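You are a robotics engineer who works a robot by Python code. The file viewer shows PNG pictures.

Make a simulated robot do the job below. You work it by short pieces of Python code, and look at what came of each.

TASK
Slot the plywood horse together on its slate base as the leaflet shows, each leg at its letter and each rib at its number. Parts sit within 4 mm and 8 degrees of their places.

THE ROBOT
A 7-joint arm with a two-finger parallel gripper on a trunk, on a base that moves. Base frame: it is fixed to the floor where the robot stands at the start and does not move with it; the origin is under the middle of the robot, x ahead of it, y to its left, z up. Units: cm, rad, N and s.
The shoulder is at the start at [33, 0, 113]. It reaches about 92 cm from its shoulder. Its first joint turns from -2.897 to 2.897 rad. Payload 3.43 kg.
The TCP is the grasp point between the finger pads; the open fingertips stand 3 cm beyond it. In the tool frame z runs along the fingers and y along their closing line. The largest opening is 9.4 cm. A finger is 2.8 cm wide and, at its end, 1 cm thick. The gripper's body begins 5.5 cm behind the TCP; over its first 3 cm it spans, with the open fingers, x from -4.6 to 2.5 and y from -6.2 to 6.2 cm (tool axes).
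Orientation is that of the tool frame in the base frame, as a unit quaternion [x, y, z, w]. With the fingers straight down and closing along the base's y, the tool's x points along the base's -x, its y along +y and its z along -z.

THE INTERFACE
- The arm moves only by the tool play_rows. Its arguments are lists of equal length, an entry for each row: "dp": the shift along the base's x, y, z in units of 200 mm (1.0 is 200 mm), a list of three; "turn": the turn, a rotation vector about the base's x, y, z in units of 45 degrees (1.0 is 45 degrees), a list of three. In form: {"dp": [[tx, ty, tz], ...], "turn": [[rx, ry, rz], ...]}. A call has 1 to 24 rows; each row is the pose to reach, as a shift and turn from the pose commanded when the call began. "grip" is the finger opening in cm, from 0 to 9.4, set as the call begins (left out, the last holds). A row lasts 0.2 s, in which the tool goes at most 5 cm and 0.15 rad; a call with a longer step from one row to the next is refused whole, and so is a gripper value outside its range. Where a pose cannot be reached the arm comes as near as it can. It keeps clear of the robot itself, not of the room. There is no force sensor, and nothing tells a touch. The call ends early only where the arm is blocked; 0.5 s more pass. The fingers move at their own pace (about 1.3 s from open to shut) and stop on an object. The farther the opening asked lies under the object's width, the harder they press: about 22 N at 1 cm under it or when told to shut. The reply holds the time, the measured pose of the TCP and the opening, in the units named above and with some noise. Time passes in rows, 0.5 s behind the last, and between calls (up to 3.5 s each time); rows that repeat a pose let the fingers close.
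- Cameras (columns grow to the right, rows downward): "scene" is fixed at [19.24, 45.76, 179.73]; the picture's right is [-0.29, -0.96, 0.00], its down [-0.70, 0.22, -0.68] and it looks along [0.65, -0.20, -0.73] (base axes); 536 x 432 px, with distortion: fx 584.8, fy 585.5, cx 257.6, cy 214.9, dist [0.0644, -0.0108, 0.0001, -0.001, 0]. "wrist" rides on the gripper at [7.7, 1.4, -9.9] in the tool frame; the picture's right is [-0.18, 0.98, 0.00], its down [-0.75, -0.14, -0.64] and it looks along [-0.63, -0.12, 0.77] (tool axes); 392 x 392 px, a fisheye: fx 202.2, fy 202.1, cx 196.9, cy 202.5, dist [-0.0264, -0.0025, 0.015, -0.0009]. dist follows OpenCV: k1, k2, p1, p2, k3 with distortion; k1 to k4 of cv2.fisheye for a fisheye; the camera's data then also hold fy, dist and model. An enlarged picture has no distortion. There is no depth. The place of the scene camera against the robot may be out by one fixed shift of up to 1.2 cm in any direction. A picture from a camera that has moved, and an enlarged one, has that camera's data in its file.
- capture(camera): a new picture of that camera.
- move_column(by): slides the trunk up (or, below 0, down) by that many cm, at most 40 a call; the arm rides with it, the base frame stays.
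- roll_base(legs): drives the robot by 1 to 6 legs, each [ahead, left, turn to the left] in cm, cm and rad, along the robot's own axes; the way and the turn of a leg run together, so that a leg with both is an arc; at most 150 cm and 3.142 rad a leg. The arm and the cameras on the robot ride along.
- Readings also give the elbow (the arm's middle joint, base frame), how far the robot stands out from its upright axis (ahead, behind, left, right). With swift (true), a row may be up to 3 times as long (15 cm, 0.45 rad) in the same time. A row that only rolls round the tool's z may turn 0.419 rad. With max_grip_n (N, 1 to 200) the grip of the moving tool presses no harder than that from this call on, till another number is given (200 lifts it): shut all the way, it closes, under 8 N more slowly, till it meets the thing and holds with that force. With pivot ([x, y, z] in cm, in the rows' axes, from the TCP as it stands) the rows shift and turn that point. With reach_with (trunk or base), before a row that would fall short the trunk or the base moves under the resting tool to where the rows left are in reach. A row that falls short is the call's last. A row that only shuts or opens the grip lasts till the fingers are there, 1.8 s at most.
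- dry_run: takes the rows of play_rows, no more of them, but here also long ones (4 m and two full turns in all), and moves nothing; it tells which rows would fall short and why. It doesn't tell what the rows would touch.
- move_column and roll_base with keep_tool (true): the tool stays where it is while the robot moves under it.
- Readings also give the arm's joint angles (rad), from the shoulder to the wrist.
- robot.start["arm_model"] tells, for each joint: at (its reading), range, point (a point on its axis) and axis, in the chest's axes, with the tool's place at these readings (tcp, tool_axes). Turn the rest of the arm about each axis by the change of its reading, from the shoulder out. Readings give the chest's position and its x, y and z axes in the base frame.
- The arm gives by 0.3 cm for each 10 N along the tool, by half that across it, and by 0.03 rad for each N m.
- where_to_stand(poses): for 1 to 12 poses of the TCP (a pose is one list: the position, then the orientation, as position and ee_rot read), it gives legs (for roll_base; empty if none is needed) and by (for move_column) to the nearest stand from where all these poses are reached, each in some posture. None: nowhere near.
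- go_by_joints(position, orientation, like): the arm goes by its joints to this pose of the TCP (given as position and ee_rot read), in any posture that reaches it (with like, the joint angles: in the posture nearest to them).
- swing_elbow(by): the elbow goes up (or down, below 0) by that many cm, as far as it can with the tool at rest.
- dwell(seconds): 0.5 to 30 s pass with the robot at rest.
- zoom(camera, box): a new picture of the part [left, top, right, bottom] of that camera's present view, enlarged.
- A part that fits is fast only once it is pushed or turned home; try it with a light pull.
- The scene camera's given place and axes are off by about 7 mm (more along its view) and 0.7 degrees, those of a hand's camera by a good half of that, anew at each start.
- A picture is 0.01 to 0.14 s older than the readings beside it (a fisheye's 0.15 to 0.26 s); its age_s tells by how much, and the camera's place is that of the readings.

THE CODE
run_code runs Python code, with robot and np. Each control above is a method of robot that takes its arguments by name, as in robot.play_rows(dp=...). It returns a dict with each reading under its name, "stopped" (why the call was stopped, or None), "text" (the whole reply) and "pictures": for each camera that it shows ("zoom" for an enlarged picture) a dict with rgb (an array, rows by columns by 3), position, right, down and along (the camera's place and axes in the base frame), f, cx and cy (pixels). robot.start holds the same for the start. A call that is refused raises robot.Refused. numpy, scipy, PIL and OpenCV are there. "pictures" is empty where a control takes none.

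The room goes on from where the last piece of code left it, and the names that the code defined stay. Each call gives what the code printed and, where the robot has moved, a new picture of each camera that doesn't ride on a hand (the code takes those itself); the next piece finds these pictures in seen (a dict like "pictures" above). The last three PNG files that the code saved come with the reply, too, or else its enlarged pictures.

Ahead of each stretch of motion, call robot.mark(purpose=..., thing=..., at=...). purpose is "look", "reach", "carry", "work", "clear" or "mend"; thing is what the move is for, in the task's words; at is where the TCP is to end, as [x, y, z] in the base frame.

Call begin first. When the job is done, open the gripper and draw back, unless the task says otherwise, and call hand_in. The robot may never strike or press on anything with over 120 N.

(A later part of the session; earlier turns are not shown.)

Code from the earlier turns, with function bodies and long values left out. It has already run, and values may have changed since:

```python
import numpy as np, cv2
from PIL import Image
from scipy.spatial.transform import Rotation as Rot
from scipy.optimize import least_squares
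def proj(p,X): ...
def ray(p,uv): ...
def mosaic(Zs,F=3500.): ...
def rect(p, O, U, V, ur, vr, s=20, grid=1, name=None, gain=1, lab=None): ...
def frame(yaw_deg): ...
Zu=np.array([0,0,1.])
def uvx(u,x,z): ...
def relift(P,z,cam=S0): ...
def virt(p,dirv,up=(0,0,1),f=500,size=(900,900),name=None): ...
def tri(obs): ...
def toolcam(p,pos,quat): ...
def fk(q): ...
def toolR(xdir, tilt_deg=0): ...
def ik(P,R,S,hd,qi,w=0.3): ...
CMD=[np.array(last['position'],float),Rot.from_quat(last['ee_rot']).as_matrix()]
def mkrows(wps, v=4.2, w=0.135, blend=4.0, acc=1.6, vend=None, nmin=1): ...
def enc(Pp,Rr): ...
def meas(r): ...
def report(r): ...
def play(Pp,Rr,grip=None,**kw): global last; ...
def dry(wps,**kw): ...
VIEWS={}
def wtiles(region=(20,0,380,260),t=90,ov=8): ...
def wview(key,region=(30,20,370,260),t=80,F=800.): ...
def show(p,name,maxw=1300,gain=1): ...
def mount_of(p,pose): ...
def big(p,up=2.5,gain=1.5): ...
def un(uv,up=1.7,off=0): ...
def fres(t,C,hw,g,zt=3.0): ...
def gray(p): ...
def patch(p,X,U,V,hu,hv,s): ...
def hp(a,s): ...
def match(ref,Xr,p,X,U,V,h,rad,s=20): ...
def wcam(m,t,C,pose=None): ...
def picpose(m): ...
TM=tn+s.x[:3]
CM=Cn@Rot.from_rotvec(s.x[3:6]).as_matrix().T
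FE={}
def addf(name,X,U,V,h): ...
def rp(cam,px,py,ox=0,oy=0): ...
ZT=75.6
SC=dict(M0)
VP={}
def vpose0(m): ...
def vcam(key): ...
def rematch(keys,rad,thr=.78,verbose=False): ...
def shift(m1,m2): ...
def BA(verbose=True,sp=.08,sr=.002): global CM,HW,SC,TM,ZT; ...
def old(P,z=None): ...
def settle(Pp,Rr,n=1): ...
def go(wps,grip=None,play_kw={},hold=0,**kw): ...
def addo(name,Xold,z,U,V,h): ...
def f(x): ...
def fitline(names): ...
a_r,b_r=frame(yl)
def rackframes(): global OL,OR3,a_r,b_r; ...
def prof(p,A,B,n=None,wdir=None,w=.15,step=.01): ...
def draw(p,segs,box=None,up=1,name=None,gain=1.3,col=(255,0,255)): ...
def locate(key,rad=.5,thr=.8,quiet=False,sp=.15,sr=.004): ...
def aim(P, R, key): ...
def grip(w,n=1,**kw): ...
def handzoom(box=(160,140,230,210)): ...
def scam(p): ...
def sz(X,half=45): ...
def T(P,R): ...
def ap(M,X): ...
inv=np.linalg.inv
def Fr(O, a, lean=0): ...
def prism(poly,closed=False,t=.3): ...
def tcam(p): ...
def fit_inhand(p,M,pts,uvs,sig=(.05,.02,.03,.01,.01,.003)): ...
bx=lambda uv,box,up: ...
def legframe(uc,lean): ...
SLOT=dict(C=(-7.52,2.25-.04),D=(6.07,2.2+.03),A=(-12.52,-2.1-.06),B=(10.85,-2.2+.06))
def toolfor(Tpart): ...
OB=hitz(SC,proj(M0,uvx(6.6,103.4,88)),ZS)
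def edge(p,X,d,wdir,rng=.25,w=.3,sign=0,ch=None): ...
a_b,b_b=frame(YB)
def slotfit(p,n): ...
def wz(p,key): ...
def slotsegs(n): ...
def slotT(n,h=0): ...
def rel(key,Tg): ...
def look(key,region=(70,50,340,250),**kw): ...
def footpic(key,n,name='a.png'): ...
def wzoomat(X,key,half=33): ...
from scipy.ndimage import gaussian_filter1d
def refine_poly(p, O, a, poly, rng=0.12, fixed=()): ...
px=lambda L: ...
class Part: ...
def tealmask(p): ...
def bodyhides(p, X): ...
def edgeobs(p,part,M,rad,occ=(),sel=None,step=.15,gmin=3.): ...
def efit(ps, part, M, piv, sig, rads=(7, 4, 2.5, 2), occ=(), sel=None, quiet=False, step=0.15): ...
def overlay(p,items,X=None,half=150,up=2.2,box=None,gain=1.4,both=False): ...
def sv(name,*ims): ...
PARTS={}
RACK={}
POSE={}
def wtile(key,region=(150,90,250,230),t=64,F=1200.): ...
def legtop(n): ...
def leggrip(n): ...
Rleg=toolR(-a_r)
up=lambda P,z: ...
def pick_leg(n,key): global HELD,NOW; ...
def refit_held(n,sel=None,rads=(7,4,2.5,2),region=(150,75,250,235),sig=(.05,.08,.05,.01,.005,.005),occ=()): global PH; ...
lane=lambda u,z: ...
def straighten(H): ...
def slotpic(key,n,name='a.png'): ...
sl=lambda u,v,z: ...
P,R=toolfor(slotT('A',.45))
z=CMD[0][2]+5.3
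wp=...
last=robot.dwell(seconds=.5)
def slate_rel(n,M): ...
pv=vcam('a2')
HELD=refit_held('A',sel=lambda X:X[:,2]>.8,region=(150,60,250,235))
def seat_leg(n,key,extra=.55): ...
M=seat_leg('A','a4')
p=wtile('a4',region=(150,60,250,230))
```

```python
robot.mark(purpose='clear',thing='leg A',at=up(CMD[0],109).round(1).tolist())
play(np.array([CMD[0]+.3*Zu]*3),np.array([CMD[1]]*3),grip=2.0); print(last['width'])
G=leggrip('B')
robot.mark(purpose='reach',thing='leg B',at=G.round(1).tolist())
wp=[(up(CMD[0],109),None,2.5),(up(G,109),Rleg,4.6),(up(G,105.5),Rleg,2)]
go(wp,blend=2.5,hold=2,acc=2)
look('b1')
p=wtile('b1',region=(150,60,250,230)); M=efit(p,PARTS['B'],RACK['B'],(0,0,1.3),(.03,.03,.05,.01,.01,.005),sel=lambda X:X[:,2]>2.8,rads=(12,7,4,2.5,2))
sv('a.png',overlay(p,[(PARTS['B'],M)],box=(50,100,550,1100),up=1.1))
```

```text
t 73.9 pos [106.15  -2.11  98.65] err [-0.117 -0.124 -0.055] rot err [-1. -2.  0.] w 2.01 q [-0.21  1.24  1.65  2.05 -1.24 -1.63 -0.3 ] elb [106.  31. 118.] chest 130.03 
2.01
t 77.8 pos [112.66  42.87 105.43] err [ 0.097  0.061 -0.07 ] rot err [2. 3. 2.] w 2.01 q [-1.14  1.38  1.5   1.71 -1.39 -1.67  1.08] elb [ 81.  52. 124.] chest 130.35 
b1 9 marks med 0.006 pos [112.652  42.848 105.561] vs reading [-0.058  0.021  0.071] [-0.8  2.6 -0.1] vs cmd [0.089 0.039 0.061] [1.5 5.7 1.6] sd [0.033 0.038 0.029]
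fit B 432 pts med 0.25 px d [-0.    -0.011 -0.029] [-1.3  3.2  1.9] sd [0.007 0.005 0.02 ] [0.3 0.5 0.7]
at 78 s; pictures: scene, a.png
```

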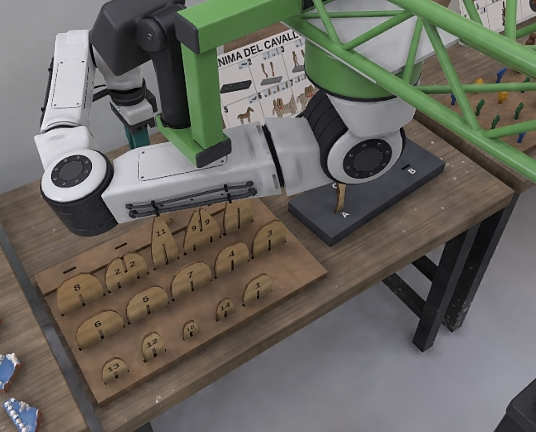

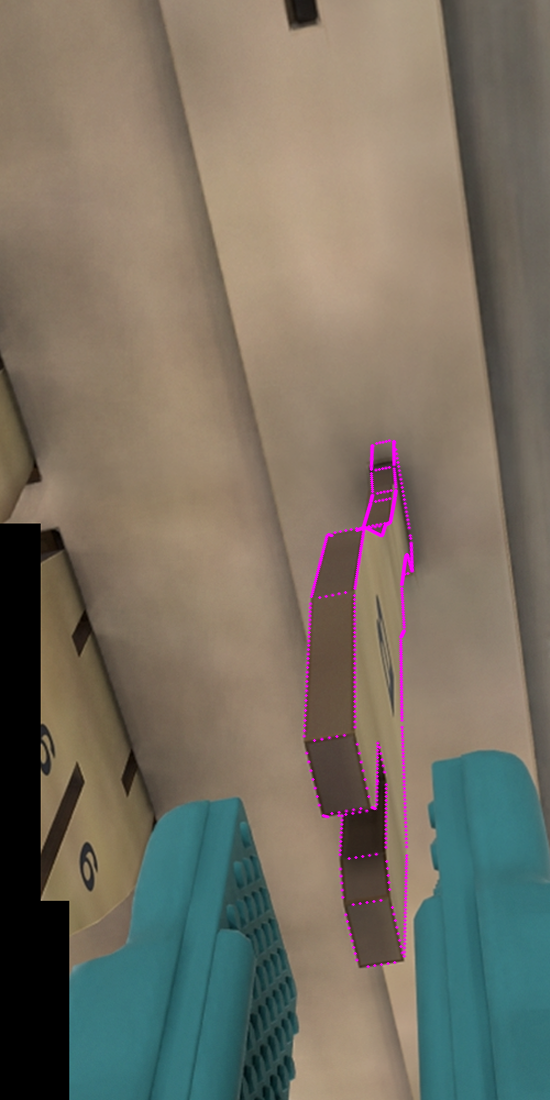

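```python
RACK['B']=M; pick_leg('B','b1'); HELD=straighten(HELD)
SLOT['B']=(SLOT['B'][0]+.02,SLOT['B'][1]-.03)
P,R=toolfor(slotT('B',.45)); z=CMD[0][2]+5.3
robot.mark(purpose='carry',thing='leg B',at=P.round(1).tolist())
wp=[(up(CMD[0],z),None,2.2),(lane(27,z)+2.5*b_r,None,4.6),(sl(-22.3,5,z),None,4.6),(sl(-22,-7.2,z+.5),R,4.6),(sl(-5,-7.2,z+.5),R,4.6),(up(P,z+.5)-3*a_b-.3*b_b,R,4.6),(up(P,z),R),(P,R,1.2)]
Pp,Rr=mkrows(wp,blend=2.2,acc=2); print(len(Pp)); print(ap(inv(Fr(OB,a_b)),Pp).round(1))
go(wp,blend=2.2,acc=2)
last=robot.dwell(seconds=.5)
look('b2'); HELD=refit_held('B',rads=(10,6,4,2.5,2)); _=rel('b2',slotT('B')); slotpic('b2','B'); show(VIEWS['b2'],'b.png')
```

```text
t 79.0 pos [112.29  42.78  98.53] err [-0.259  0.05  -0.179] rot err [2. 3. 2.] w 2.01 q [-1.16  1.3   1.6   1.68 -1.29 -1.58  1.1 ] elb [ 81.  52. 120.] chest 130.12 
t 80.2 pos [112.36  42.68  98.72] err [-0.189 -0.05   0.011] rot err [ 3. -2. -1.] w 0.99 q [-1.16  1.3   1.6   1.69 -1.29 -1.58  1.1 ] elb [ 81.  51. 120.] chest 130.12 
Bg 8 marks med 0.003 pos [112.386  42.749  98.711] vs reading [0.053 0.052 0.021] [0.4 0.7 1.3] vs cmd [-0.163  0.02   0.002] [ 4.6 -0.1  1.9] sd [0.046 0.051 0.028]
fit B 303 pts med 0.20 px d [ 0.019 -0.195  0.003] [ 7.5 -0.3  1.2] sd [0.014 0.005 0.019] [0.5 0.8 1.8]
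[[-1.     0.001  0.015 -2.998]
 [ 0.001  1.    -0.005  0.117]
 [-0.015 -0.005 -1.    21.974]]
23
[[-48.8  20.4  20.9]
 [-48.7  20.4  23. ]
 [-47.7  20.2  24.3]
 [-44.2  19.6  24.5]
 [-39.8  18.8  24.5]
 [-35.4  18.   24.5]
 [-31.   17.2  24.5]
 [-26.7  16.3  24.5]
 [-24.6  13.1  24.5]
 [-23.4   8.7  24.5]
 [-22.4   4.4  24.5]
 [-22.2  -0.   24.7]
 [-22.1  -4.5  24.8]
 [-20.2  -7.2  25. ]
 [-15.7  -7.2  25. ]
 [-11.3  -7.2  25. ]
 [ -6.8  -7.2  25. ]
 [ -2.6  -6.1  25. ]
 [  1.5  -4.2  25. ]
 [  5.4  -2.6  24.9]
 [  7.5  -2.2  24.2]
 [  8.2  -2.1  23.6]
 [  8.3  -2.1  22.5]]
t 85.4 pos [112.82 -18.68 101.95] err [-0.059 -0.066 -0.07 ] rot err [-2. -2. -4.] w 0.99 q [ 0.3   1.36  1.54  1.48 -1.37 -1.59 -0.24] elb [111.  14. 123.] chest 130.36 
b2 22 marks med 0.007 pos [112.953 -18.654 101.986] vs reading [ 0.121  0.004 -0.032] [ 1.1 -0.   0.1] vs cmd [ 0.075 -0.04  -0.034] [-0.6 -1.  -2.9] sd [0.028 0.023 0.012]
fit B 366 pts med 0.22 px d [ 0.024  0.014 -0.027] [-1.3  2.3  5.3] sd [0.012 0.005 0.016] [0.4 0.5 1.6]
part vs goal: a,b,z [0.056 0.06  0.386] rot mrad [-0.6  1.3  2.5]
at 86 s; pictures: scene, a.png, b.png
```

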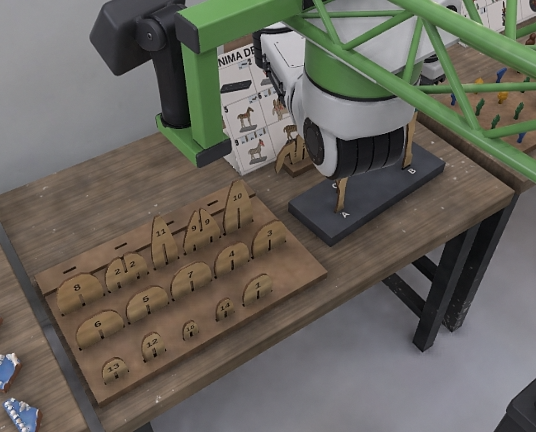

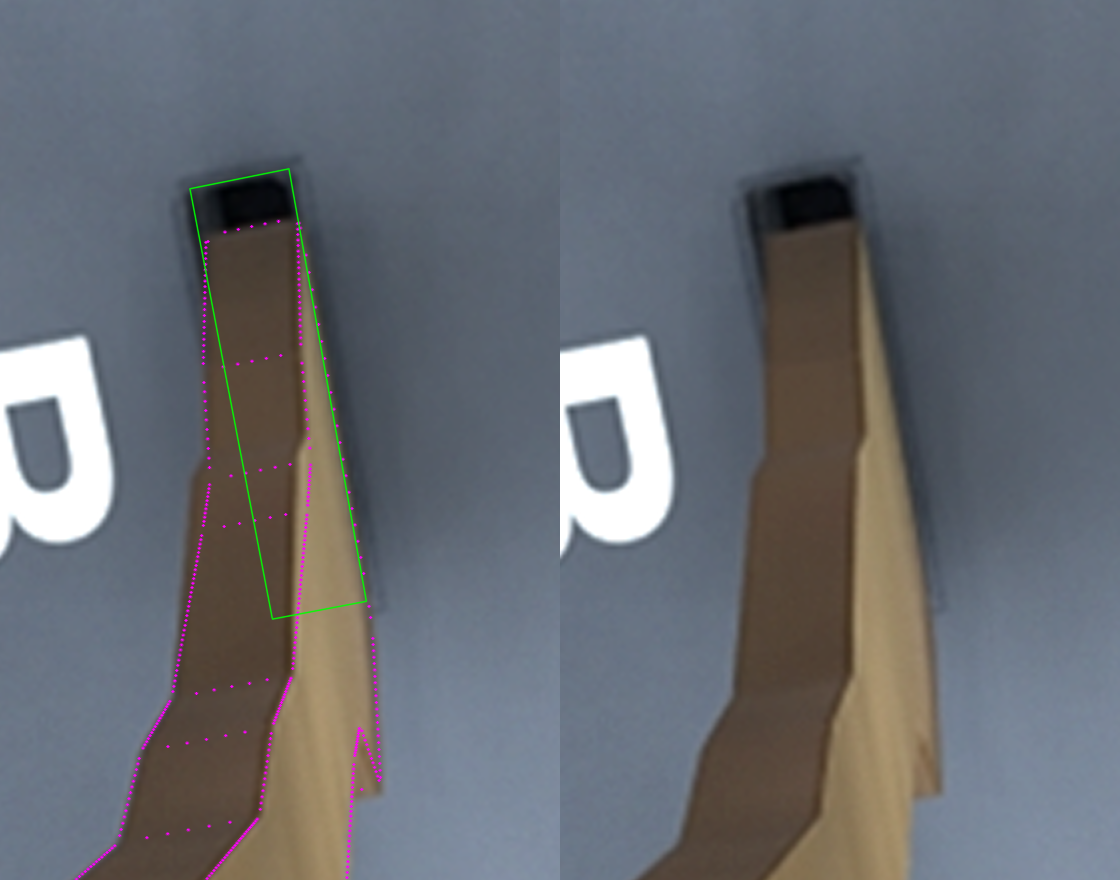

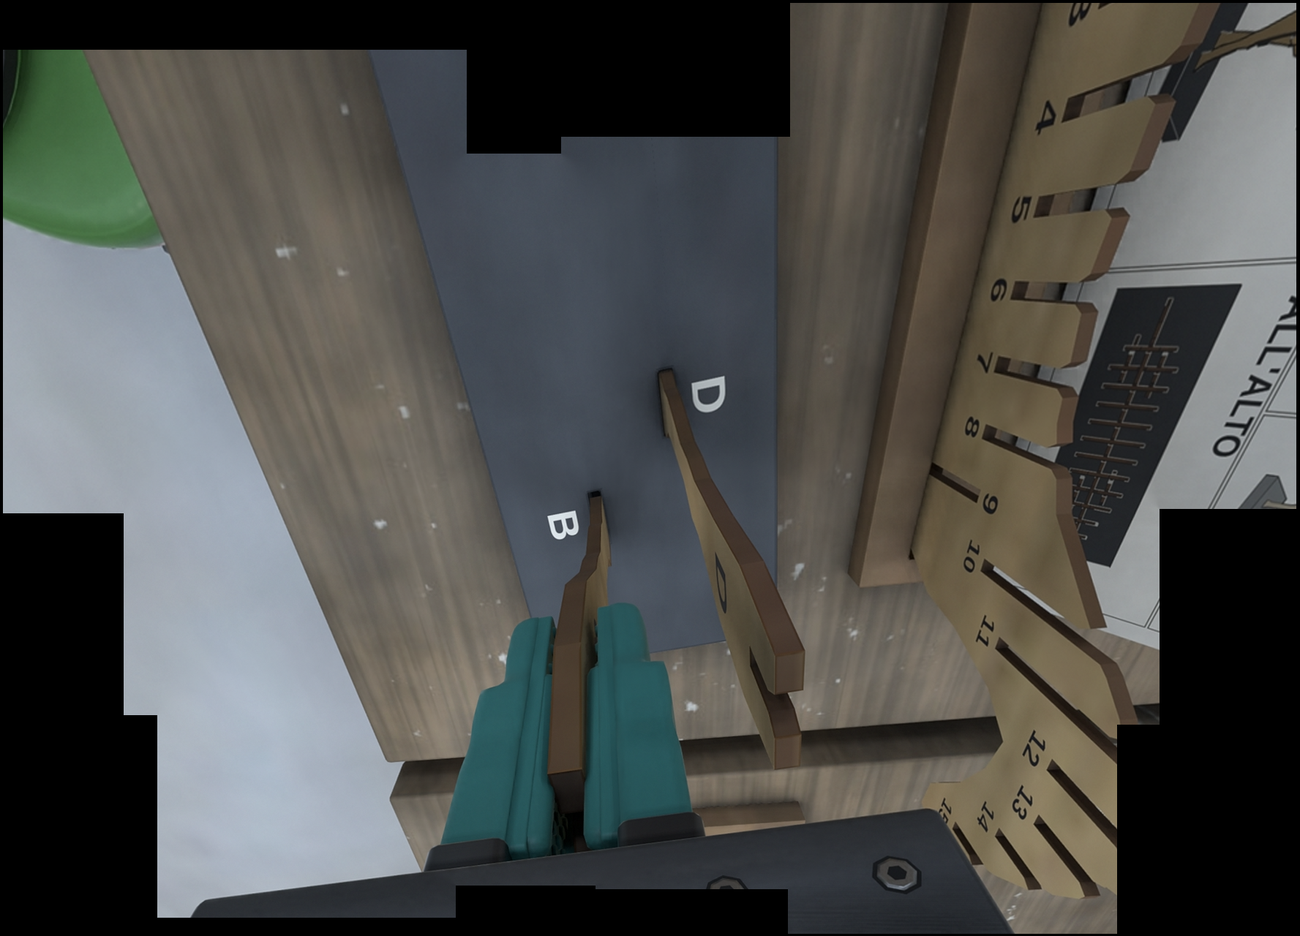

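```python
pv=vcam('b2'); POSE['D']=efit(pv,PARTS['D'],slotT('D',-2.52)@T([0,0,0],Rot.from_euler('y',.01).as_matrix()),(0,0,1.3),(.03,.03,.05,.015,.015,.01),sel=lambda X:X[:,2]>2.8,rads=(20,12,7,4,2.5,2)); slate_rel('D',POSE['D'])
robot.mark(purpose='work',thing='leg B',at=(CMD[0]-3.*Zu).round(1).tolist())
go([(CMD[0]-.08*b_b-.07*a_b-.15*Zu,None),(CMD[0]-.08*b_b-.07*a_b-.8*Zu,None)],v=.2,hold=1,blend=0)
look('b3'); HELD=refit_held('B',sel=lambda X:X[:,2]>.8); _=rel('b3',slotT('B')); slotpic('b3','B')
```

```text
fit D 531 pts med 0.02 px d [-0.046  0.007  0.01 ] [-7.1  6.8 -1.6] sd [0.015 0.005 0.018] [0.4 1.  0.9]
D top slot at a,b,z [ 8.704  2.447 21.949] foot [ 6.065  2.277 -2.509] rot [-7.1 16.8 -1.6]
t 87.2 pos [112.69 -18.66 101.23] err [-0.088 -0.081  0.01 ] rot err [-2. -2. -4.] w 0.99 q [ 0.3   1.35  1.55  1.49 -1.35 -1.58 -0.24] elb [111.  14. 122.] chest 130.36 
b3 22 marks med 0.007 pos [112.762 -18.541 101.452] vs reading [0.08  0.031 0.201] [ 1.6  0.4 -0.4] vs cmd [-0.016  0.039  0.232] [-0.6 -1.  -3.3] sd [0.027 0.022 0.012]
fit B 331 pts med 0.22 px d [ 0.013 -0.002 -0.017] [0.2 0.5 0.6] sd [0.015 0.005 0.02 ] [0.4 0.8 1.7]
part vs goal: a,b,z [-0.12  -0.072 -0.166] rot mrad [-0.4  1.9  2.6]
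at 87 s; pictures: scene, a.png
```

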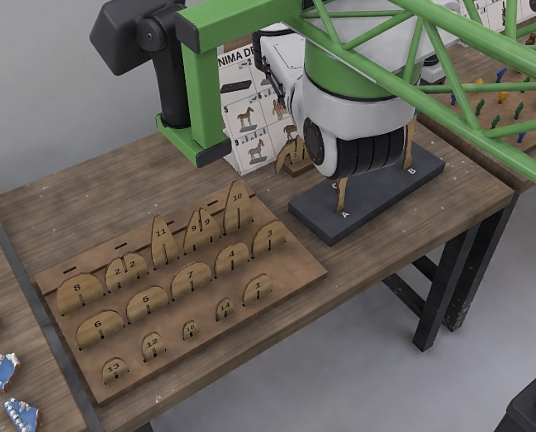

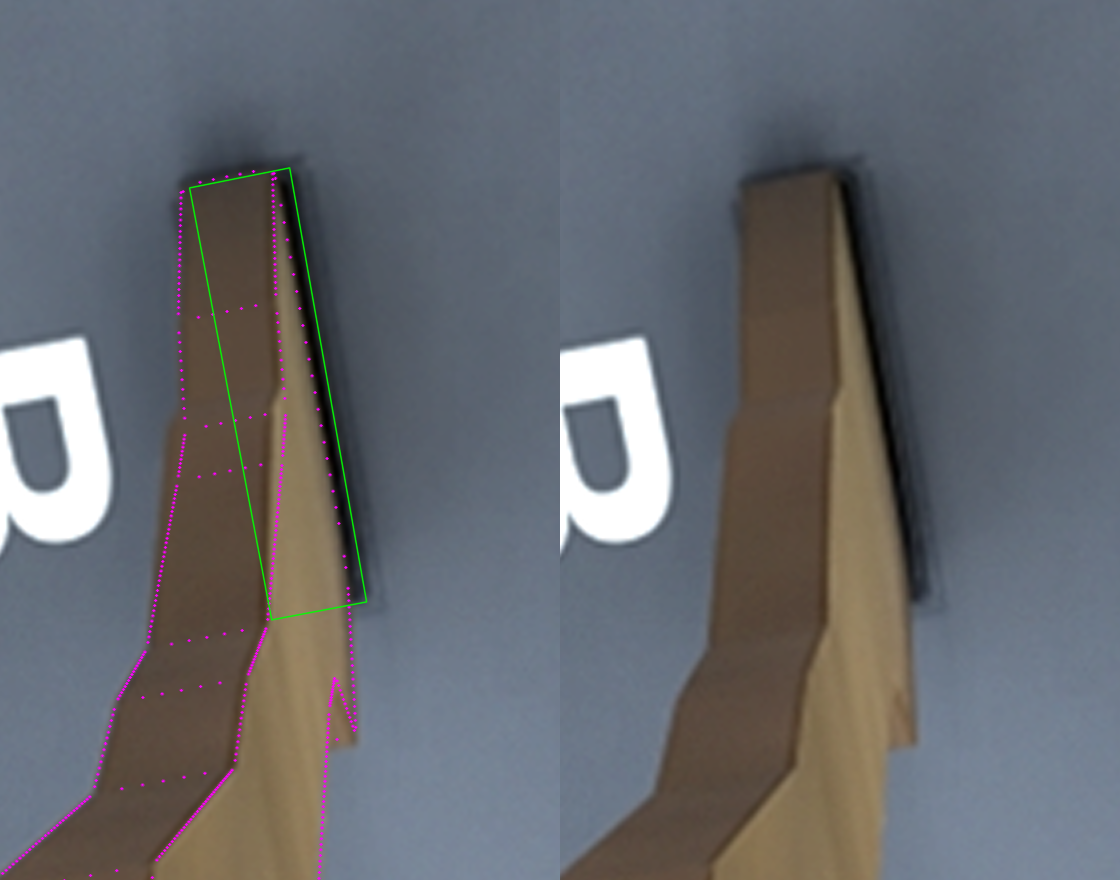

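```python
go([(CMD[0]+.06*b_b+.08*a_b-.7*Zu,None)],v=.3,hold=1)
look('b4'); HELD=refit_held('B',sel=lambda X:X[:,2]>1.5); _=rel('b4',slotT('B')); slotpic('b4','B')
```

```text
t 88.2 pos [112.66 -18.81 100.29] err [-0.204 -0.179 -0.23 ] rot err [-4. -1. -4.] w 0.99 q [ 0.3   1.34  1.56  1.48 -1.34 -1.58 -0.23] elb [111.  14. 122.] chest 130.36 
b4 21 marks med 0.007 pos [112.828 -18.632 100.536] vs reading [0.129 0.089 0.14 ] [ 3.4 -0.5  0.2] vs cmd [-0.035 -0.001  0.016] [ 0.5 -1.2 -2.9] sd [0.027 0.021 0.012]
fit B 320 pts med 0.22 px d [ 0.    -0.001 -0.001] [ 0.5 -1.   0.5] sd [0.015 0.006 0.021] [0.5 0.9 1.7]
part vs goal: a,b,z [-0.007 -0.018 -1.084] rot mrad [0.7 1.8 3.6]
at 88 s; pictures: scene, a.png
```

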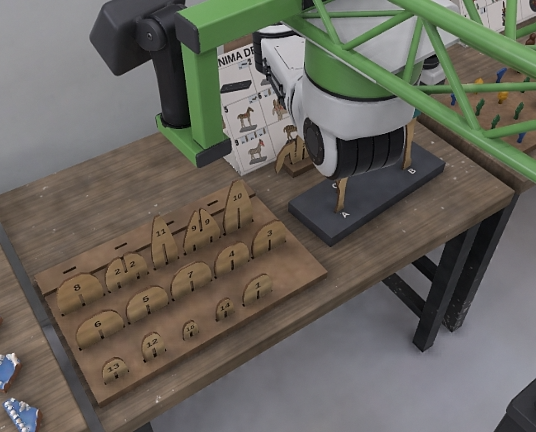

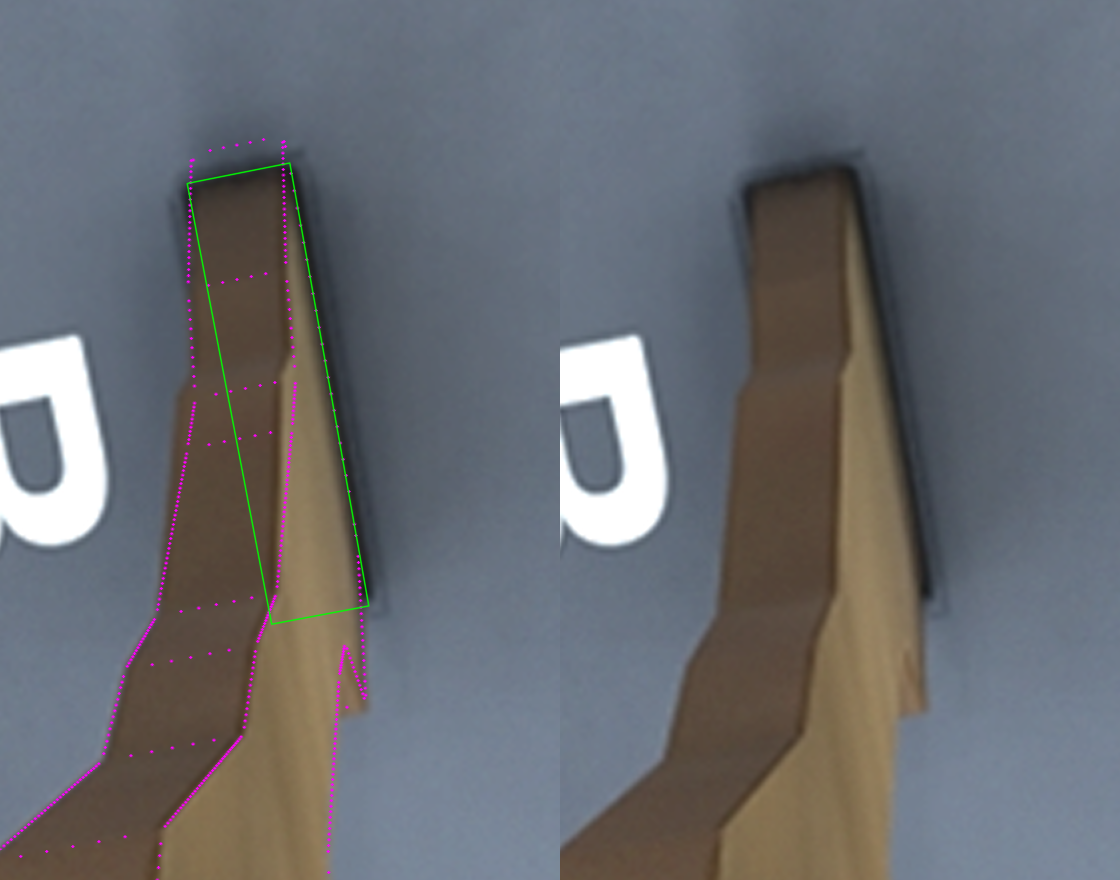

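```python
M=seat_leg('B','b5',extra=.4)
POSE['B']=slotT('B',-2.52)
robot.mark(purpose='clear',thing='leg B',at=up(CMD[0],109).round(1).tolist())
play(np.array([CMD[0]+.3*Zu]*3),np.array([CMD[1]]*3),grip=1.9)
y3,c3,res,_=fitline(['rib8','rib2a','rib2b','rib11','rib9a','rib10']); print(y3,res,(c3-OL)@b_r)
# height of the rack's top from the foot line of row 3, then the other rows from their foot lines
B3=(c3-OL)@b_r
ims=[rect(SC,OL+B3*b_r,a_r,Zu,(-24,26),(0.5,18),s=26,grid=1,lab=2)]
for u in(-16,-7,2,11,21): print(1.75+edge(SC,OL+B3*b_r+u*a_r+1.75*Zu,Zu,a_r,.4,.5,1,(.3,1,-.9)))
Image.fromarray(np.vstack(ims)).save('a.png')
```

```text
t 89.7 pos [112.77 -18.8   98.96] err [-0.094 -0.169  0.435] rot err [ 1. -1. -1.] w 0.99 q [ 0.3   1.34  1.58  1.46 -1.34 -1.55 -0.23] elb [111.  14. 121.] chest 130.12 
b5 20 marks med 0.009 pos [112.794 -18.729  99.008] vs reading [ 0.137 -0.016  0.005] [ 1.9 -0.8 -2.1] vs cmd [-0.069 -0.097  0.484] [ 2.9 -1.6 -2.5] sd [0.026 0.02  0.011]
part vs goal: a,b,z [ 0.025 -0.057 -2.617] rot mrad [1.9 3.8 3.9]
t 90.6 pos [112.74 -18.8   98.95] err [-0.124 -0.169  0.125] rot err [ 1. -1. -1.] w 1.9 q [ 0.3   1.34  1.58  1.46 -1.34 -1.55 -0.23] elb [111.  14. 121.] chest 130.11 
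16.604962300675965 [-0.013  0.008  0.01  -0.001  0.002 -0.006] -9.518364694264749
2.1040070788836718
2.1278605105309403
2.1059968256612946
2.1282058224738467
2.1341108405644054
at 91 s; pictures: scene, a.png
```

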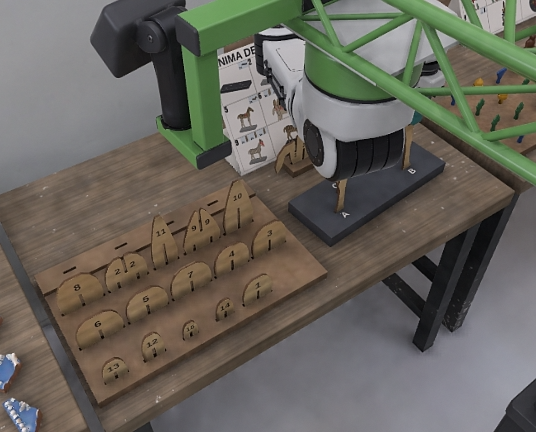

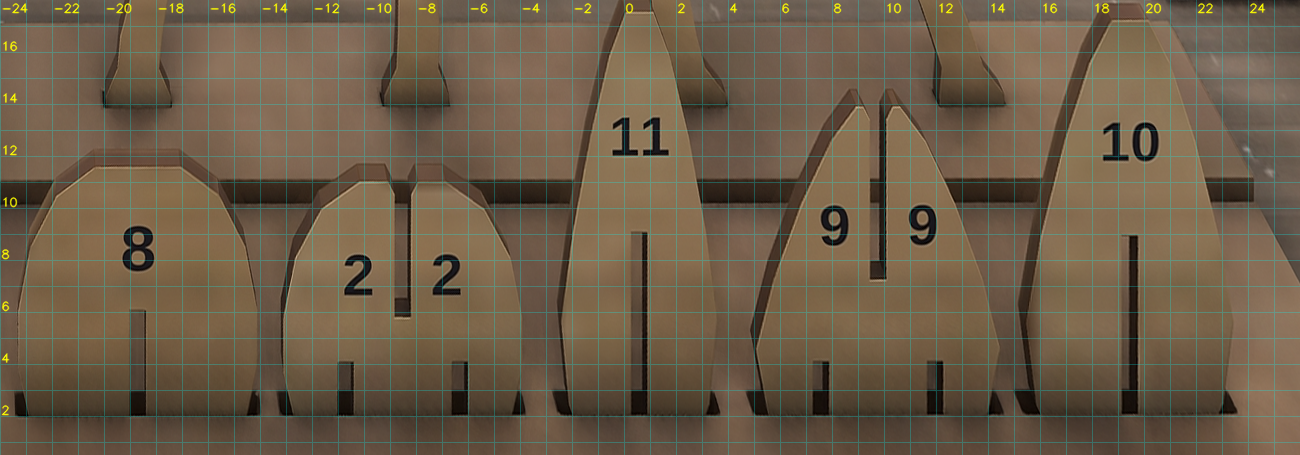

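```python
def footline(b0,us):
    e=[]
    for u in us:
        t,c=prof(SC,OL+u*a_r+(b0-.8)*b_r+2.05*Zu,OL+u*a_r+(b0+1.2)*b_r+2.05*Zu,wdir=a_r,w=.1); g=gaussian_filter1d(c.mean(1),3,order=1); e.append(b0-.8+t[g.argmin()])
    return np.round(e,3)
def ru(n): X=FE[n]['X']; return (X-OL)@a_r,(X-OL)@b_r
for n in '8 11 10 6 5 7 4 3 13 12 15 14 1'.split():
    u,b=ru('rib'+n); print(n,round(u,2),round(b,2),list(FE['rib'+n]['obs']))
_=rect(SC,OL+2.05*Zu,a_r,b_r,(-26,28),(-33,-7),s=24,grid=1,lab=2,name='a.png')
```

```text
8 -18.72 -9.55 ['v1']
11 0.62 -9.52 ['v2c']
10 19.49 -9.5 ['v2c']
6 -18.61 -19.03 ['v1']
5 -8.38 -18.86 []
7 1.81 -18.86 []
4 11.85 -18.85 []
3 21.66 -18.85 []
13 -19.76 -28.34 []
12 -11.76 -28.33 []
15 -3.7 -28.31 []
14 4.27 -28.3 []
1 12.33 -28.29 []
at 91 s; pictures: a.png
```

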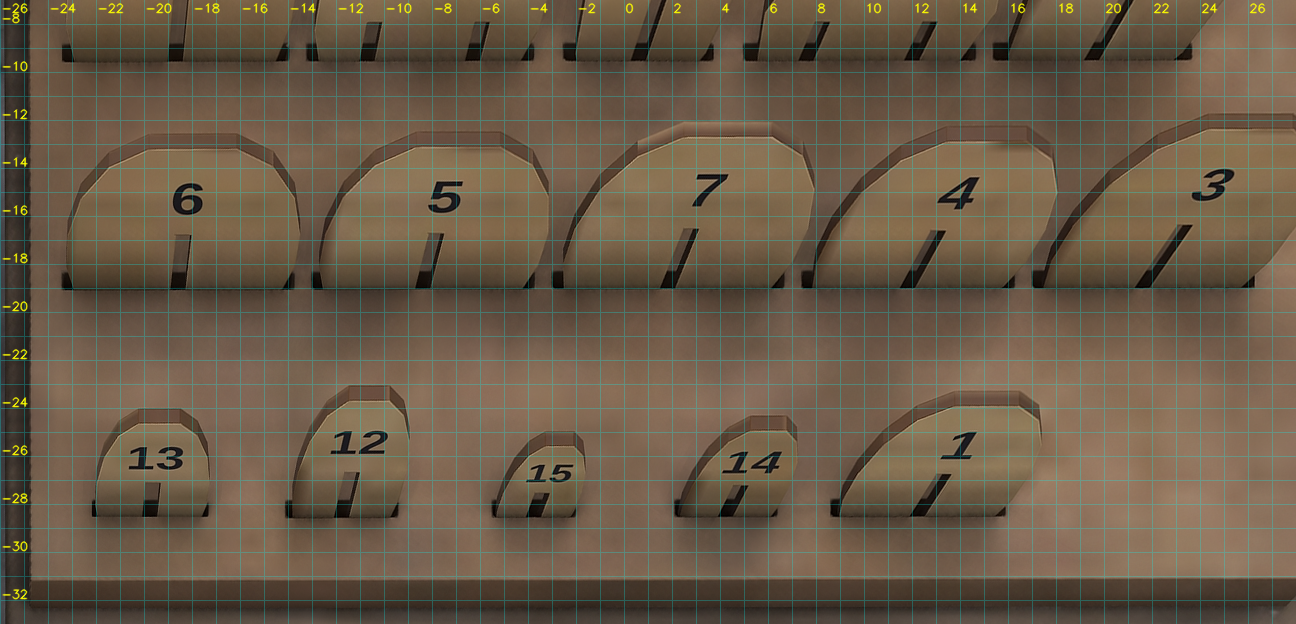

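```python
CH=(.3,1,-.9)
RI={ # row b, centre u, slot end v, top v, max half width (rough)
'8':(-9.52,-18.7,6.1,11.6,4.62),'2':(-9.52,-8.52,None,11.0,4.6),'11':(-9.52,.58,9.1,17.5,3.0),'9':(-9.52,9.77,None,13.9,4.7),'10':(-9.52,19.45,8.95,17.2,3.95),
'6':(-19.02,-18.6,5.25,9.95,4.7),'5':(-19.02,-8.4,5.35,10.1,4.65),'7':(-19.02,1.8,5.55,10.55,4.7),'4':(-19.02,11.85,5.45,10.3,4.4),'3':(-19.02,21.65,5.75,10.9,4.55),
'13':(-28.52,-19.78,4.35,8.2,2.35),'12':(-28.52,-11.75,5.0,9.55,2.25),'15':(-28.52,-3.7,3.6,6.7,1.6),'14':(-28.52,4.25,4.1,7.7,2.0),'1':(-28.52,12.3,4.85,9.2,3.55)}
RG={}
for n,(b0,u0,vs,vt,hw) in RI.items():
    b0=b0+.001*u0; O=OL+b0*b_r; E=lambda u,v,d,wd,r,w:edge(SC,O+u*a_r+v*Zu,d,wd,r,w,-1,CH)
    vq=(vs-.5) if vs else vt-2.5
    l=u0-.3+E(u0-.3,vq,a_r,Zu,.2,.3); r=u0+.3-E(u0+.3,vq,-a_r,Zu,.2,.3); uc=(l+r)/2
    if vs: vs=vs-E(uc,vs,-Zu,a_r,.3,.15); vt=vt+E(uc,vt,Zu,a_r,.35,.3)
    else:
        v0=5.8 if n=='2' else 7.25; vs=v0+E(uc,v0,Zu,a_r,.3,.15); vt=vt+E(uc+.8,vt,Zu,a_r,.3,.1)
    RG[n]=dict(b=b0,u=uc,vs=vs,vt=vt,hw=hw,sw=r-l); print(n,np.round([uc,r-l,vs,vt],3))
def ribimg(n,s=45,cam=None):
    g=RG[n]; return rect(cam or SC,OL+g['b']*b_r+g['u']*a_r,a_r,Zu,(-g['hw']-.4,g['hw']+.4),(1.8,g['vt']+.4),s=s,grid=.5,lab=1)
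sv('a.png',*[ribimg(n,44) for n in('8','2','9')]); sv('b.png',*[ribimg(n,50) for n in('11','10','1')]); sv('c.png',*[ribimg(n,66) for n in('12','13','14','15')])
```

```text
8 [-18.72    0.631   6.141  11.626]
2 [-8.534  0.624  5.836 11.056]
11 [ 0.564  0.628  9.115 17.566]
9 [ 9.754  0.627  7.263 13.916]
10 [19.441  0.634  8.95  17.235]
6 [-18.608   0.634   5.324  10.008]
5 [-8.422  0.626  5.39  10.106]
7 [ 1.778  0.626  5.644 10.606]
4 [11.768  0.627  5.505 10.361]
3 [21.661  0.401  5.806 10.987]
13 [-19.789   0.627   4.485   8.326]
12 [-11.794   0.629   5.185   9.719]
15 [-3.795  0.624  3.745  6.86 ]
14 [4.187 0.624 4.255 7.844]
1 [12.304  0.378  4.991  9.359]
at 91 s; pictures: a.png, b.png, c.png
```

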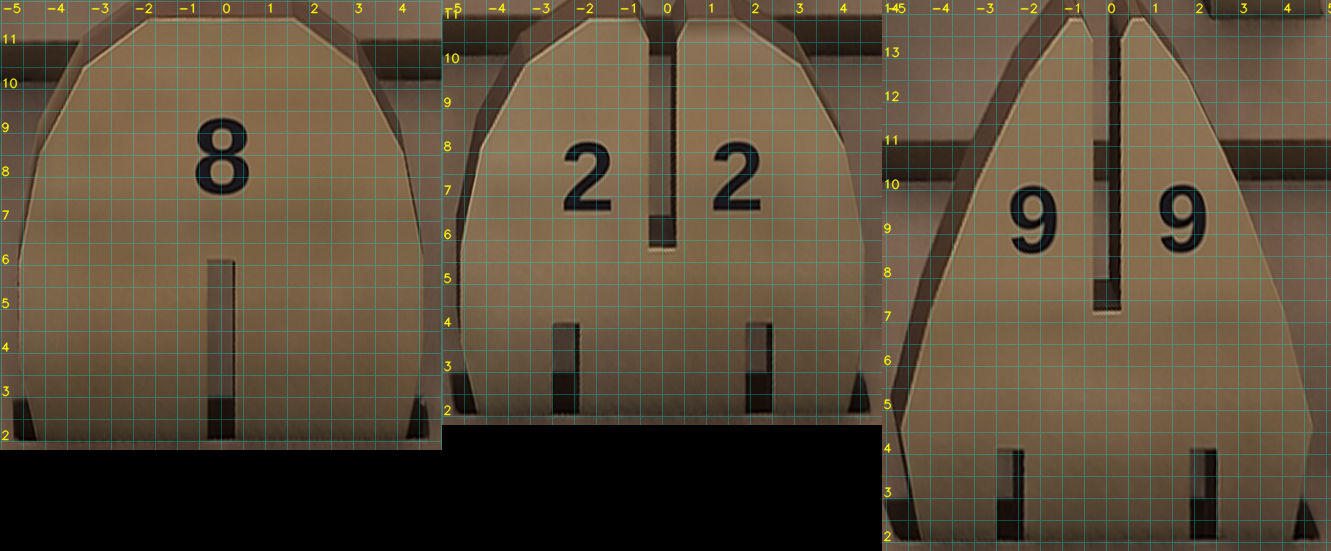

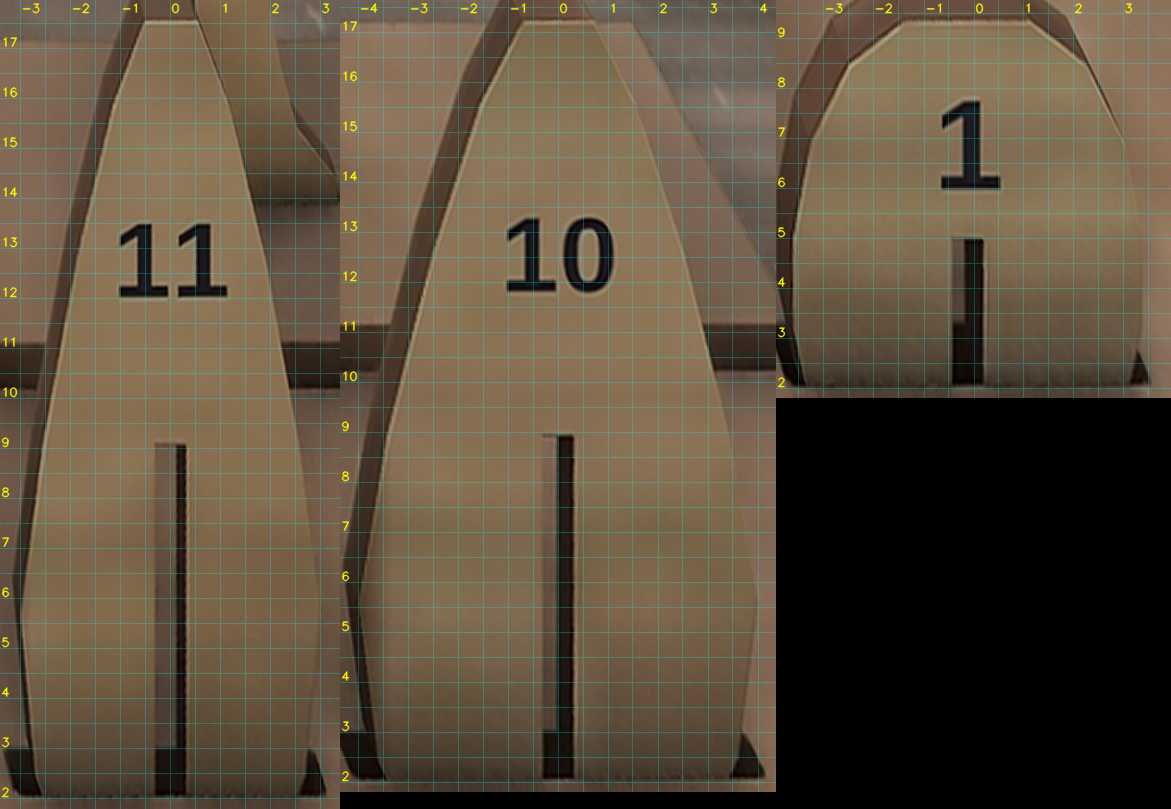

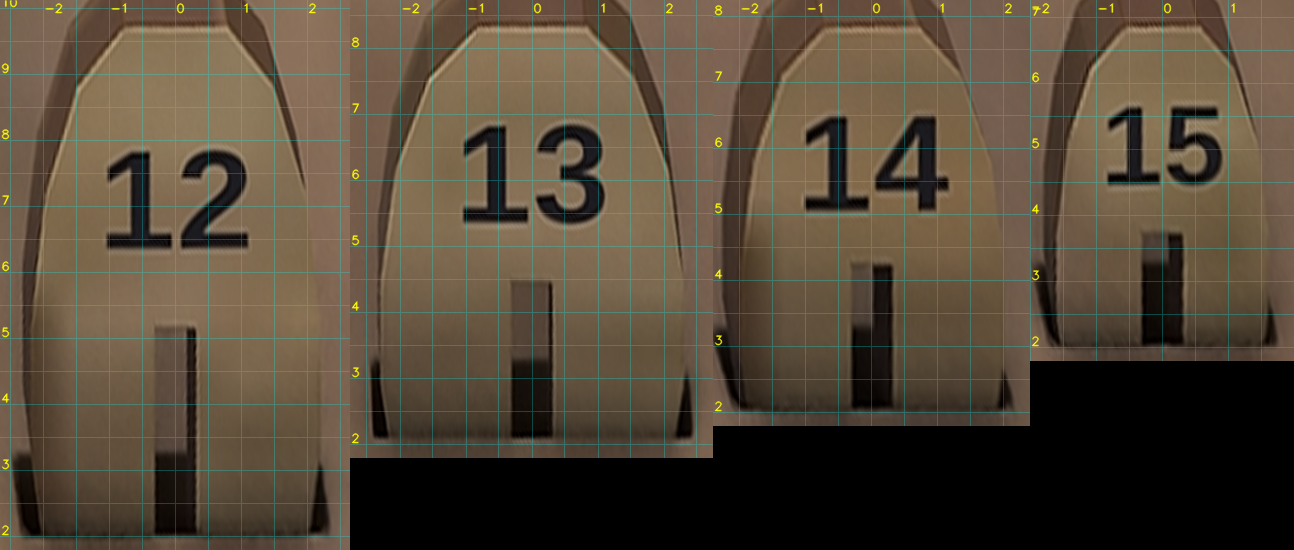

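```python
RG['3']['u']=21.548; RG['1']['u']=12.18; VB=.64
TL=np.array([.1,.28,.5,.72,.9,1.])
def halfw(n):
    g=RG[n]; H=g['vt']-VB; O=OL+g['b']*b_r+g['u']*a_r
    w={'10':[3.6,3.97,3.42,2.5,1.55,.72],'11':[2.72,3.0,2.57,1.88,1.16,.54],'9':[4.25,4.7,4.05,2.95,1.85,.85]}.get(n)
    w=np.array(w) if w else g['hw']*np.array([.91,.995,.995,.895,.68,.36])
    if n=='9': TLn=np.array([.1,.3,.5,.72,.9,1.])
    elif n in('10','11'): TLn=np.array([.1,.3,.5,.72,.9,1.])
    else: TLn=TL
    for it in range(3):
        A=[];B=[]
        for i in range(5):
            P0=np.array([w[i],VB+TLn[i]*H]);P1=np.array([w[i+1],VB+TLn[i+1]*H]); d=(P1-P0)/np.linalg.norm(P1-P0); nn=np.array([d[1],-d[0]])
            for f_ in(.2,.35,.5,.65,.8):
                Q=P0+f_*(P1-P0)
                if Q[1]<2.35: continue
                for sg in(-1,1):
                    e=edge(SC,O+sg*Q[0]*a_r+Q[1]*Zu,sg*nn[0]*a_r+nn[1]*Zu,sg*d[0]*a_r+d[1]*Zu,.16 if it==0 else .08,.1,-1,CH); r=np.zeros(6); r[i]=(1-f_)*nn[0]; r[i+1]=f_*nn[0]; A.append(r);B.append(e)
        A,B=np.array(A),np.array(B); s=least_squares(lambda x:np.r_[(A@x-B)/.02,x/.15],np.zeros(6),loss='cauchy'); w=w+s.x
    return TLn*H,w,np.median(np.abs(A@s.x-B))
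def mkrib(n,w0=.72):
    g=RG[n]; v,w=g['v'],g['w']; H=v[-1]; s_=g['vs']-VB; side=[(w[1]*w0,0)]+list(zip(w,v))
    if n in('2','9'): half=[(1.555,0),(1.865,.55),(1.865,3.47),(2.495,3.47),(2.495,.55),(2.805,0)]+side+[(.62,H),(.313,H-.55),(.313,s_)]
    else: half=[(.313,s_),(.313,.55),(.62,0)]+side
    return Part(n,[(-u,v_) for u,v_ in half]+half[::-1])
for n,g in RG.items():
    g['v'],g['w'],e=halfw(n); print(n,g['w'].round(2),(g['w']/g['w'].max()).round(2),'H %.2f'%g['v'][-1],round(e,3))
    PARTS[n]=mkrib(n); RACK[n]=Fr(OL+(g['b']+.3)*b_r+g['u']*a_r+VB*Zu,a_r)
ZR=ZT+2.05
pv=vcam('v4'); its=[(PARTS[n],RACK[n]) for n in RG]
sv('a.png',overlay(pv,its,box=(0,80,900,1100),up=1.1))
for n in '11 9 10 7 4 3 14 1'.split(): _=efit(pv,PARTS[n],RACK[n],(0,0,2),(.1,.1,.1,.005,.003,.003),sel=lambda X:X[:,2]>1.7,rads=(5,3,2),occ=[x for x in its if x[0].name!=n])
```

```text
8 [4.1  4.59 4.59 4.13 3.13 1.66] [0.89 1.   1.   0.9  0.68 0.36] H 10.99 0.006
2 [4.07 4.58 4.6  4.13 3.13 1.65] [0.89 1.   1.   0.9  0.68 0.36] H 10.42 0.006
11 [2.69 2.99 2.56 1.88 1.16 0.53] [0.9  1.   0.86 0.63 0.39 0.18] H 16.93 0.009
9 [4.21 4.69 4.02 2.96 1.82 0.85] [0.9  1.   0.86 0.63 0.39 0.18] H 13.28 0.005
10 [3.56 3.99 3.43 2.52 1.56 0.72] [0.89 1.   0.86 0.63 0.39 0.18] H 16.59 0.008
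6 [4.21 4.67 4.69 4.22 3.18 1.7 ] [0.9  1.   1.   0.9  0.68 0.36] H 9.37 0.015
5 [4.01 4.47 4.51 4.04 3.05 1.61] [0.89 0.99 1.   0.9  0.68 0.36] H 9.47 0.008
7 [4.15 4.69 4.7  4.22 3.19 1.69] [0.88 1.   1.   0.9  0.68 0.36] H 9.97 0.005
4 [3.79 4.28 4.3  3.86 2.92 1.54] [0.88 1.   1.   0.9  0.68 0.36] H 9.72 0.004
3 [4.01 4.45 4.49 4.04 3.05 1.61] [0.89 0.99 1.   0.9  0.68 0.36] H 10.35 0.011
13 [2.02 2.3  2.28 2.07 1.56 0.82] [0.88 1.   1.   0.9  0.68 0.36] H 7.69 0.003
12 [2.   2.17 2.2  1.98 1.49 0.79] [0.91 0.99 1.   0.9  0.68 0.36] H 9.08 0.007
15 [1.46 1.59 1.6  1.44 1.08 0.57] [0.91 0.99 1.   0.9  0.68 0.36] H 6.22 0.003
14 [1.91 1.95 1.99 1.8  1.35 0.72] [0.96 0.98 1.   0.9  0.68 0.36] H 7.20 0.004
1 [3.07 3.48 3.49 3.14 2.37 1.26] [0.88 1.   1.   0.9  0.68 0.36] H 8.72 0.005
fit 11 465 pts med 0.23 px d [0.025 0.024 0.07 ] [-0.   1.3  0.2] sd [0.005 0.009 0.029] [0.8 0.5 1.7]
fit 9 522 pts med 0.24 px d [0.014 0.024 0.039] [0.2 1.2 2.6] sd [0.004 0.009 0.022] [0.8 0.5 1. ]
fit 10 429 pts med 0.23 px d [ 0.014  0.018 -0.074] [1.  1.7 2.2] sd [0.014 0.014 0.05 ] [1.2 1.5 1.6]
fit 7 335 pts med 0.27 px d [0.022 0.043 0.036] [-0.   1.1 -0.3] sd [0.005 0.015 0.018] [1.7 1.1 1.2]
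fit 4 319 pts med 0.25 px d [0.013 0.06  0.042] [1.6 0.4 1.9] sd [0.006 0.02  0.029] [2.2 1.7 1.6]
fit 3 327 pts med 0.25 px d [-0.01   0.094  0.06 ] [0.5 1.1 2.1] sd [0.015 0.023 0.038] [2.1 2.1 1.6]
fit 14 214 pts med 0.45 px d [0.041 0.096 0.034] [ 4.1 -3.1  0.6] sd [0.006 0.044 0.046] [3.9 1.5 2.8]
fit 1 214 pts med 0.24 px d [0.007 0.123 0.084] [3.4 0.3 0.4] sd [0.007 0.033 0.035] [3.6 1.9 2.4]
at 91 s; pictures: a.png
```

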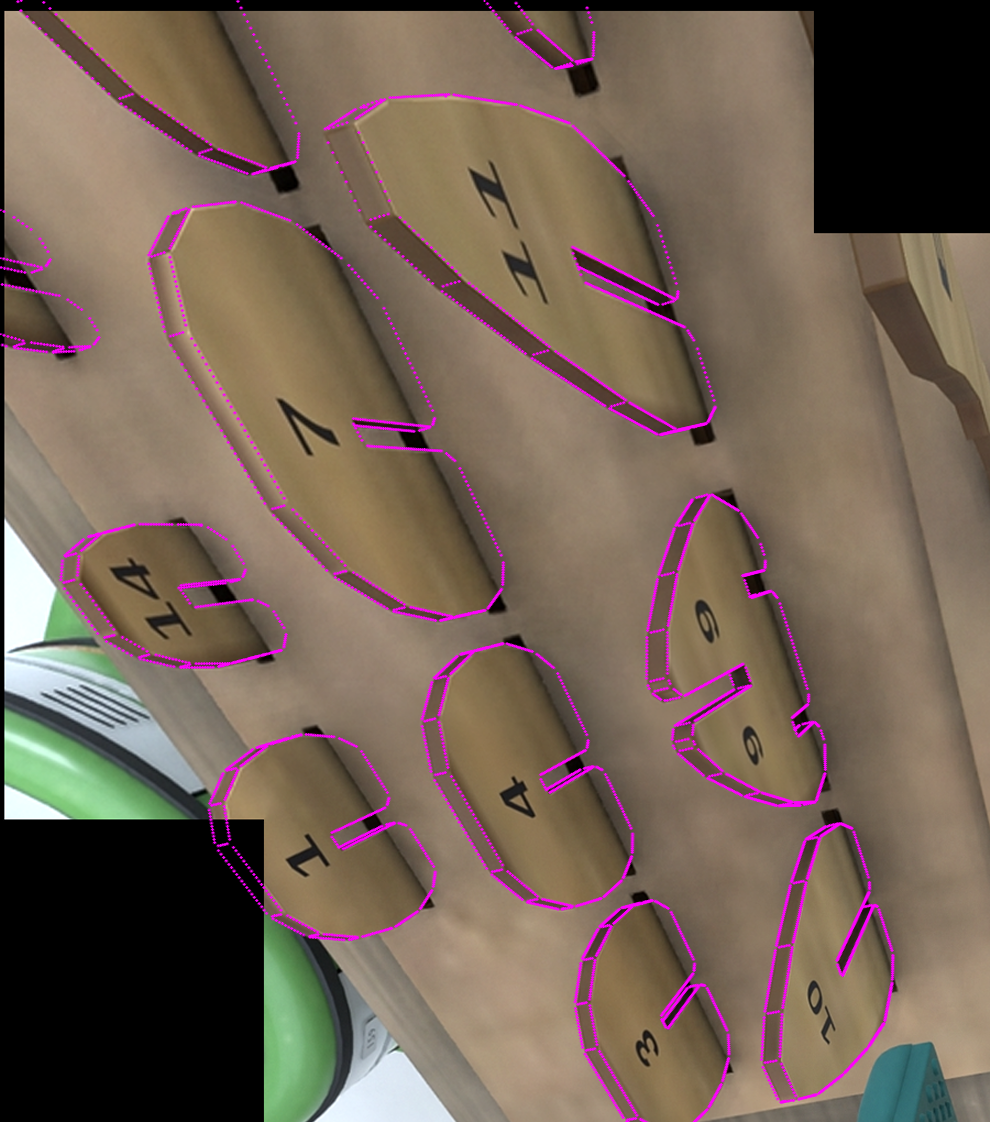

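```python
INRACK=list(RG)
def locate2(key,items,rads=(6,3.5,2.2,2),sp=.15,sr=.004,occ=(),quiet=False,sel=lambda X:X[:,2]>1.7,step=.25):
    # pose of the hand from marks and from the edges of parts at known places
    m=VIEWS[key]; P0,R0=vpose0(m); P,R=VP[key]; x=np.r_[P-P0,Rot.from_matrix(R@R0.T).as_rotvec()]
    ns=[n for n,F in FE.items() if key in F['obs'] and (n[0]=='t' or len(F['obs'])>1)]
    Xm=np.array([FE[n]['X'] for n in ns]).reshape(-1,3); um=np.array([FE[n]['obs'][key] for n in ns]).reshape(-1,2)
    m['f32']=m['rgb'].astype(np.float32); tealmask(m)
    cam=lambda x:wcam(m,TM,CM,(P0+x[:3],Rot.from_rotvec(x[3:]).as_matrix()@R0))
    for rad in rads:
        c=cam(x); O=[]
        for part,M in items:
            X,uv,n,w=edgeobs(c,part,M,rad,[i for i in items if i[0] is not part]+list(occ),sel,step)
            if len(X): O.append((ap(M,X),uv,n,w))
        X,uv,n,w=[np.concatenate([o[i] for o in O]) for i in range(4)]; cc=max(rad/4,.6)
        def f(x):
            q=cam(x); e=((proj(q,X)-uv)*n).sum(1); out=[np.sign(e)*np.sqrt(np.log1p((e/cc)**2))*w*.4,x[:3]/sp,x[3:]/sr]
            if len(ns): d=ray(q,um); e=Xm-q['position']; e=(e-(e*d).sum(1)[:,None]*d)/.02; nr=np.linalg.norm(e,axis=1,keepdims=True)+1e-9; out.append((e*np.sqrt(np.log1p((nr/1.5)**2))*1.5/nr).ravel())
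            return np.concatenate(out)
        s=least_squares(f,x,x_scale=[.1]*3+[.003]*3); x=s.x
    VP[key]=(P0+x[:3],Rot.from_rotvec(x[3:]).as_matrix()@R0); P,R=VP[key]; sd=np.sqrt(np.diag(np.linalg.inv(s.jac.T@s.jac))); e=((proj(cam(x),X)-uv)*n).sum(1)
    if not quiet: print(key,len(X),'edge pts med %.2f'%np.median(np.abs(e)),len(ns),'marks; pos',P,'vs reading',x[:3],(x[3:]*1000).round(1),'vs cmd',P-m['cmd'][0],(Rot.from_matrix(R@m['cmd'][1].T).as_rotvec()*1000).round(1),'sd',sd[:3])
def rackitems(ex=()): return [(PARTS[n],RACK[n]) for n in INRACK if n not in ex]
def ribH(n): return RG[n]['v'][-1]
def ribgrip(n): return ap(RACK[n],[0,0,ribH(n)+.6])
G=ribgrip('2'); robot.mark(purpose='reach',thing='rib 2',at=G.round(1).tolist())
wp=[(up(CMD[0],108.5),None,2.5),([106,14,108.5],Rleg,4.6),(up(G,99),Rleg,4.6),(G+4*Zu,Rleg,2)]
Pp,Rr=mkrows(wp,blend=2.5,acc=2); print(Pp.round(0).tolist())
go(wp,blend=2.5,hold=2,acc=2)
look('r2a',quiet=True); locate2('r2a',rackitems())
sv('a.png',overlay(vcam('r2a'),rackitems(),box=(300,100,1500,1100),up=1))
```

```text
[[113.0, -19.0, 101.0], [113.0, -19.0, 103.0], [113.0, -19.0, 106.0], [113.0, -18.0, 108.0], [112.0, -16.0, 108.0], [111.0, -12.0, 108.0], [111.0, -8.0, 108.0], [110.0, -3.0, 108.0], [109.0, 1.0, 108.0], [108.0, 5.0, 108.0], [107.0, 10.0, 108.0], [106.0, 14.0, 108.0], [105.0, 18.0, 107.0], [105.0, 23.0, 106.0], [104.0, 27.0, 105.0], [103.0, 31.0, 104.0], [103.0, 36.0, 103.0], [102.0, 40.0, 102.0], [101.0, 44.0, 101.0], [101.0, 48.0, 100.0], [100.0, 51.0, 99.0], [100.0, 51.0, 97.0], [100.0, 51.0, 95.0], [100.0, 51.0, 93.0], [100.0, 51.0, 92.0]]
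t 96.7 pos [99.85 51.46 91.62] err [-0.218  0.054 -0.163] rot err [-2.  4.  2.] w 1.9 q [-1.52  1.3   1.8   1.7  -1.27 -1.39  1.38] elb [ 68.  51. 119.] chest 130.01 
r2a 861 edge pts med 0.25 5 marks; pos [99.882 51.467 91.705] vs reading [0.032 0.03  0.082] [-0.8 -1.  -0.6] vs cmd [-0.186  0.061 -0.078] [-1.7  3.   2.5] sd [0.004 0.007 0.005]
at 97 s; pictures: scene, a.png
```

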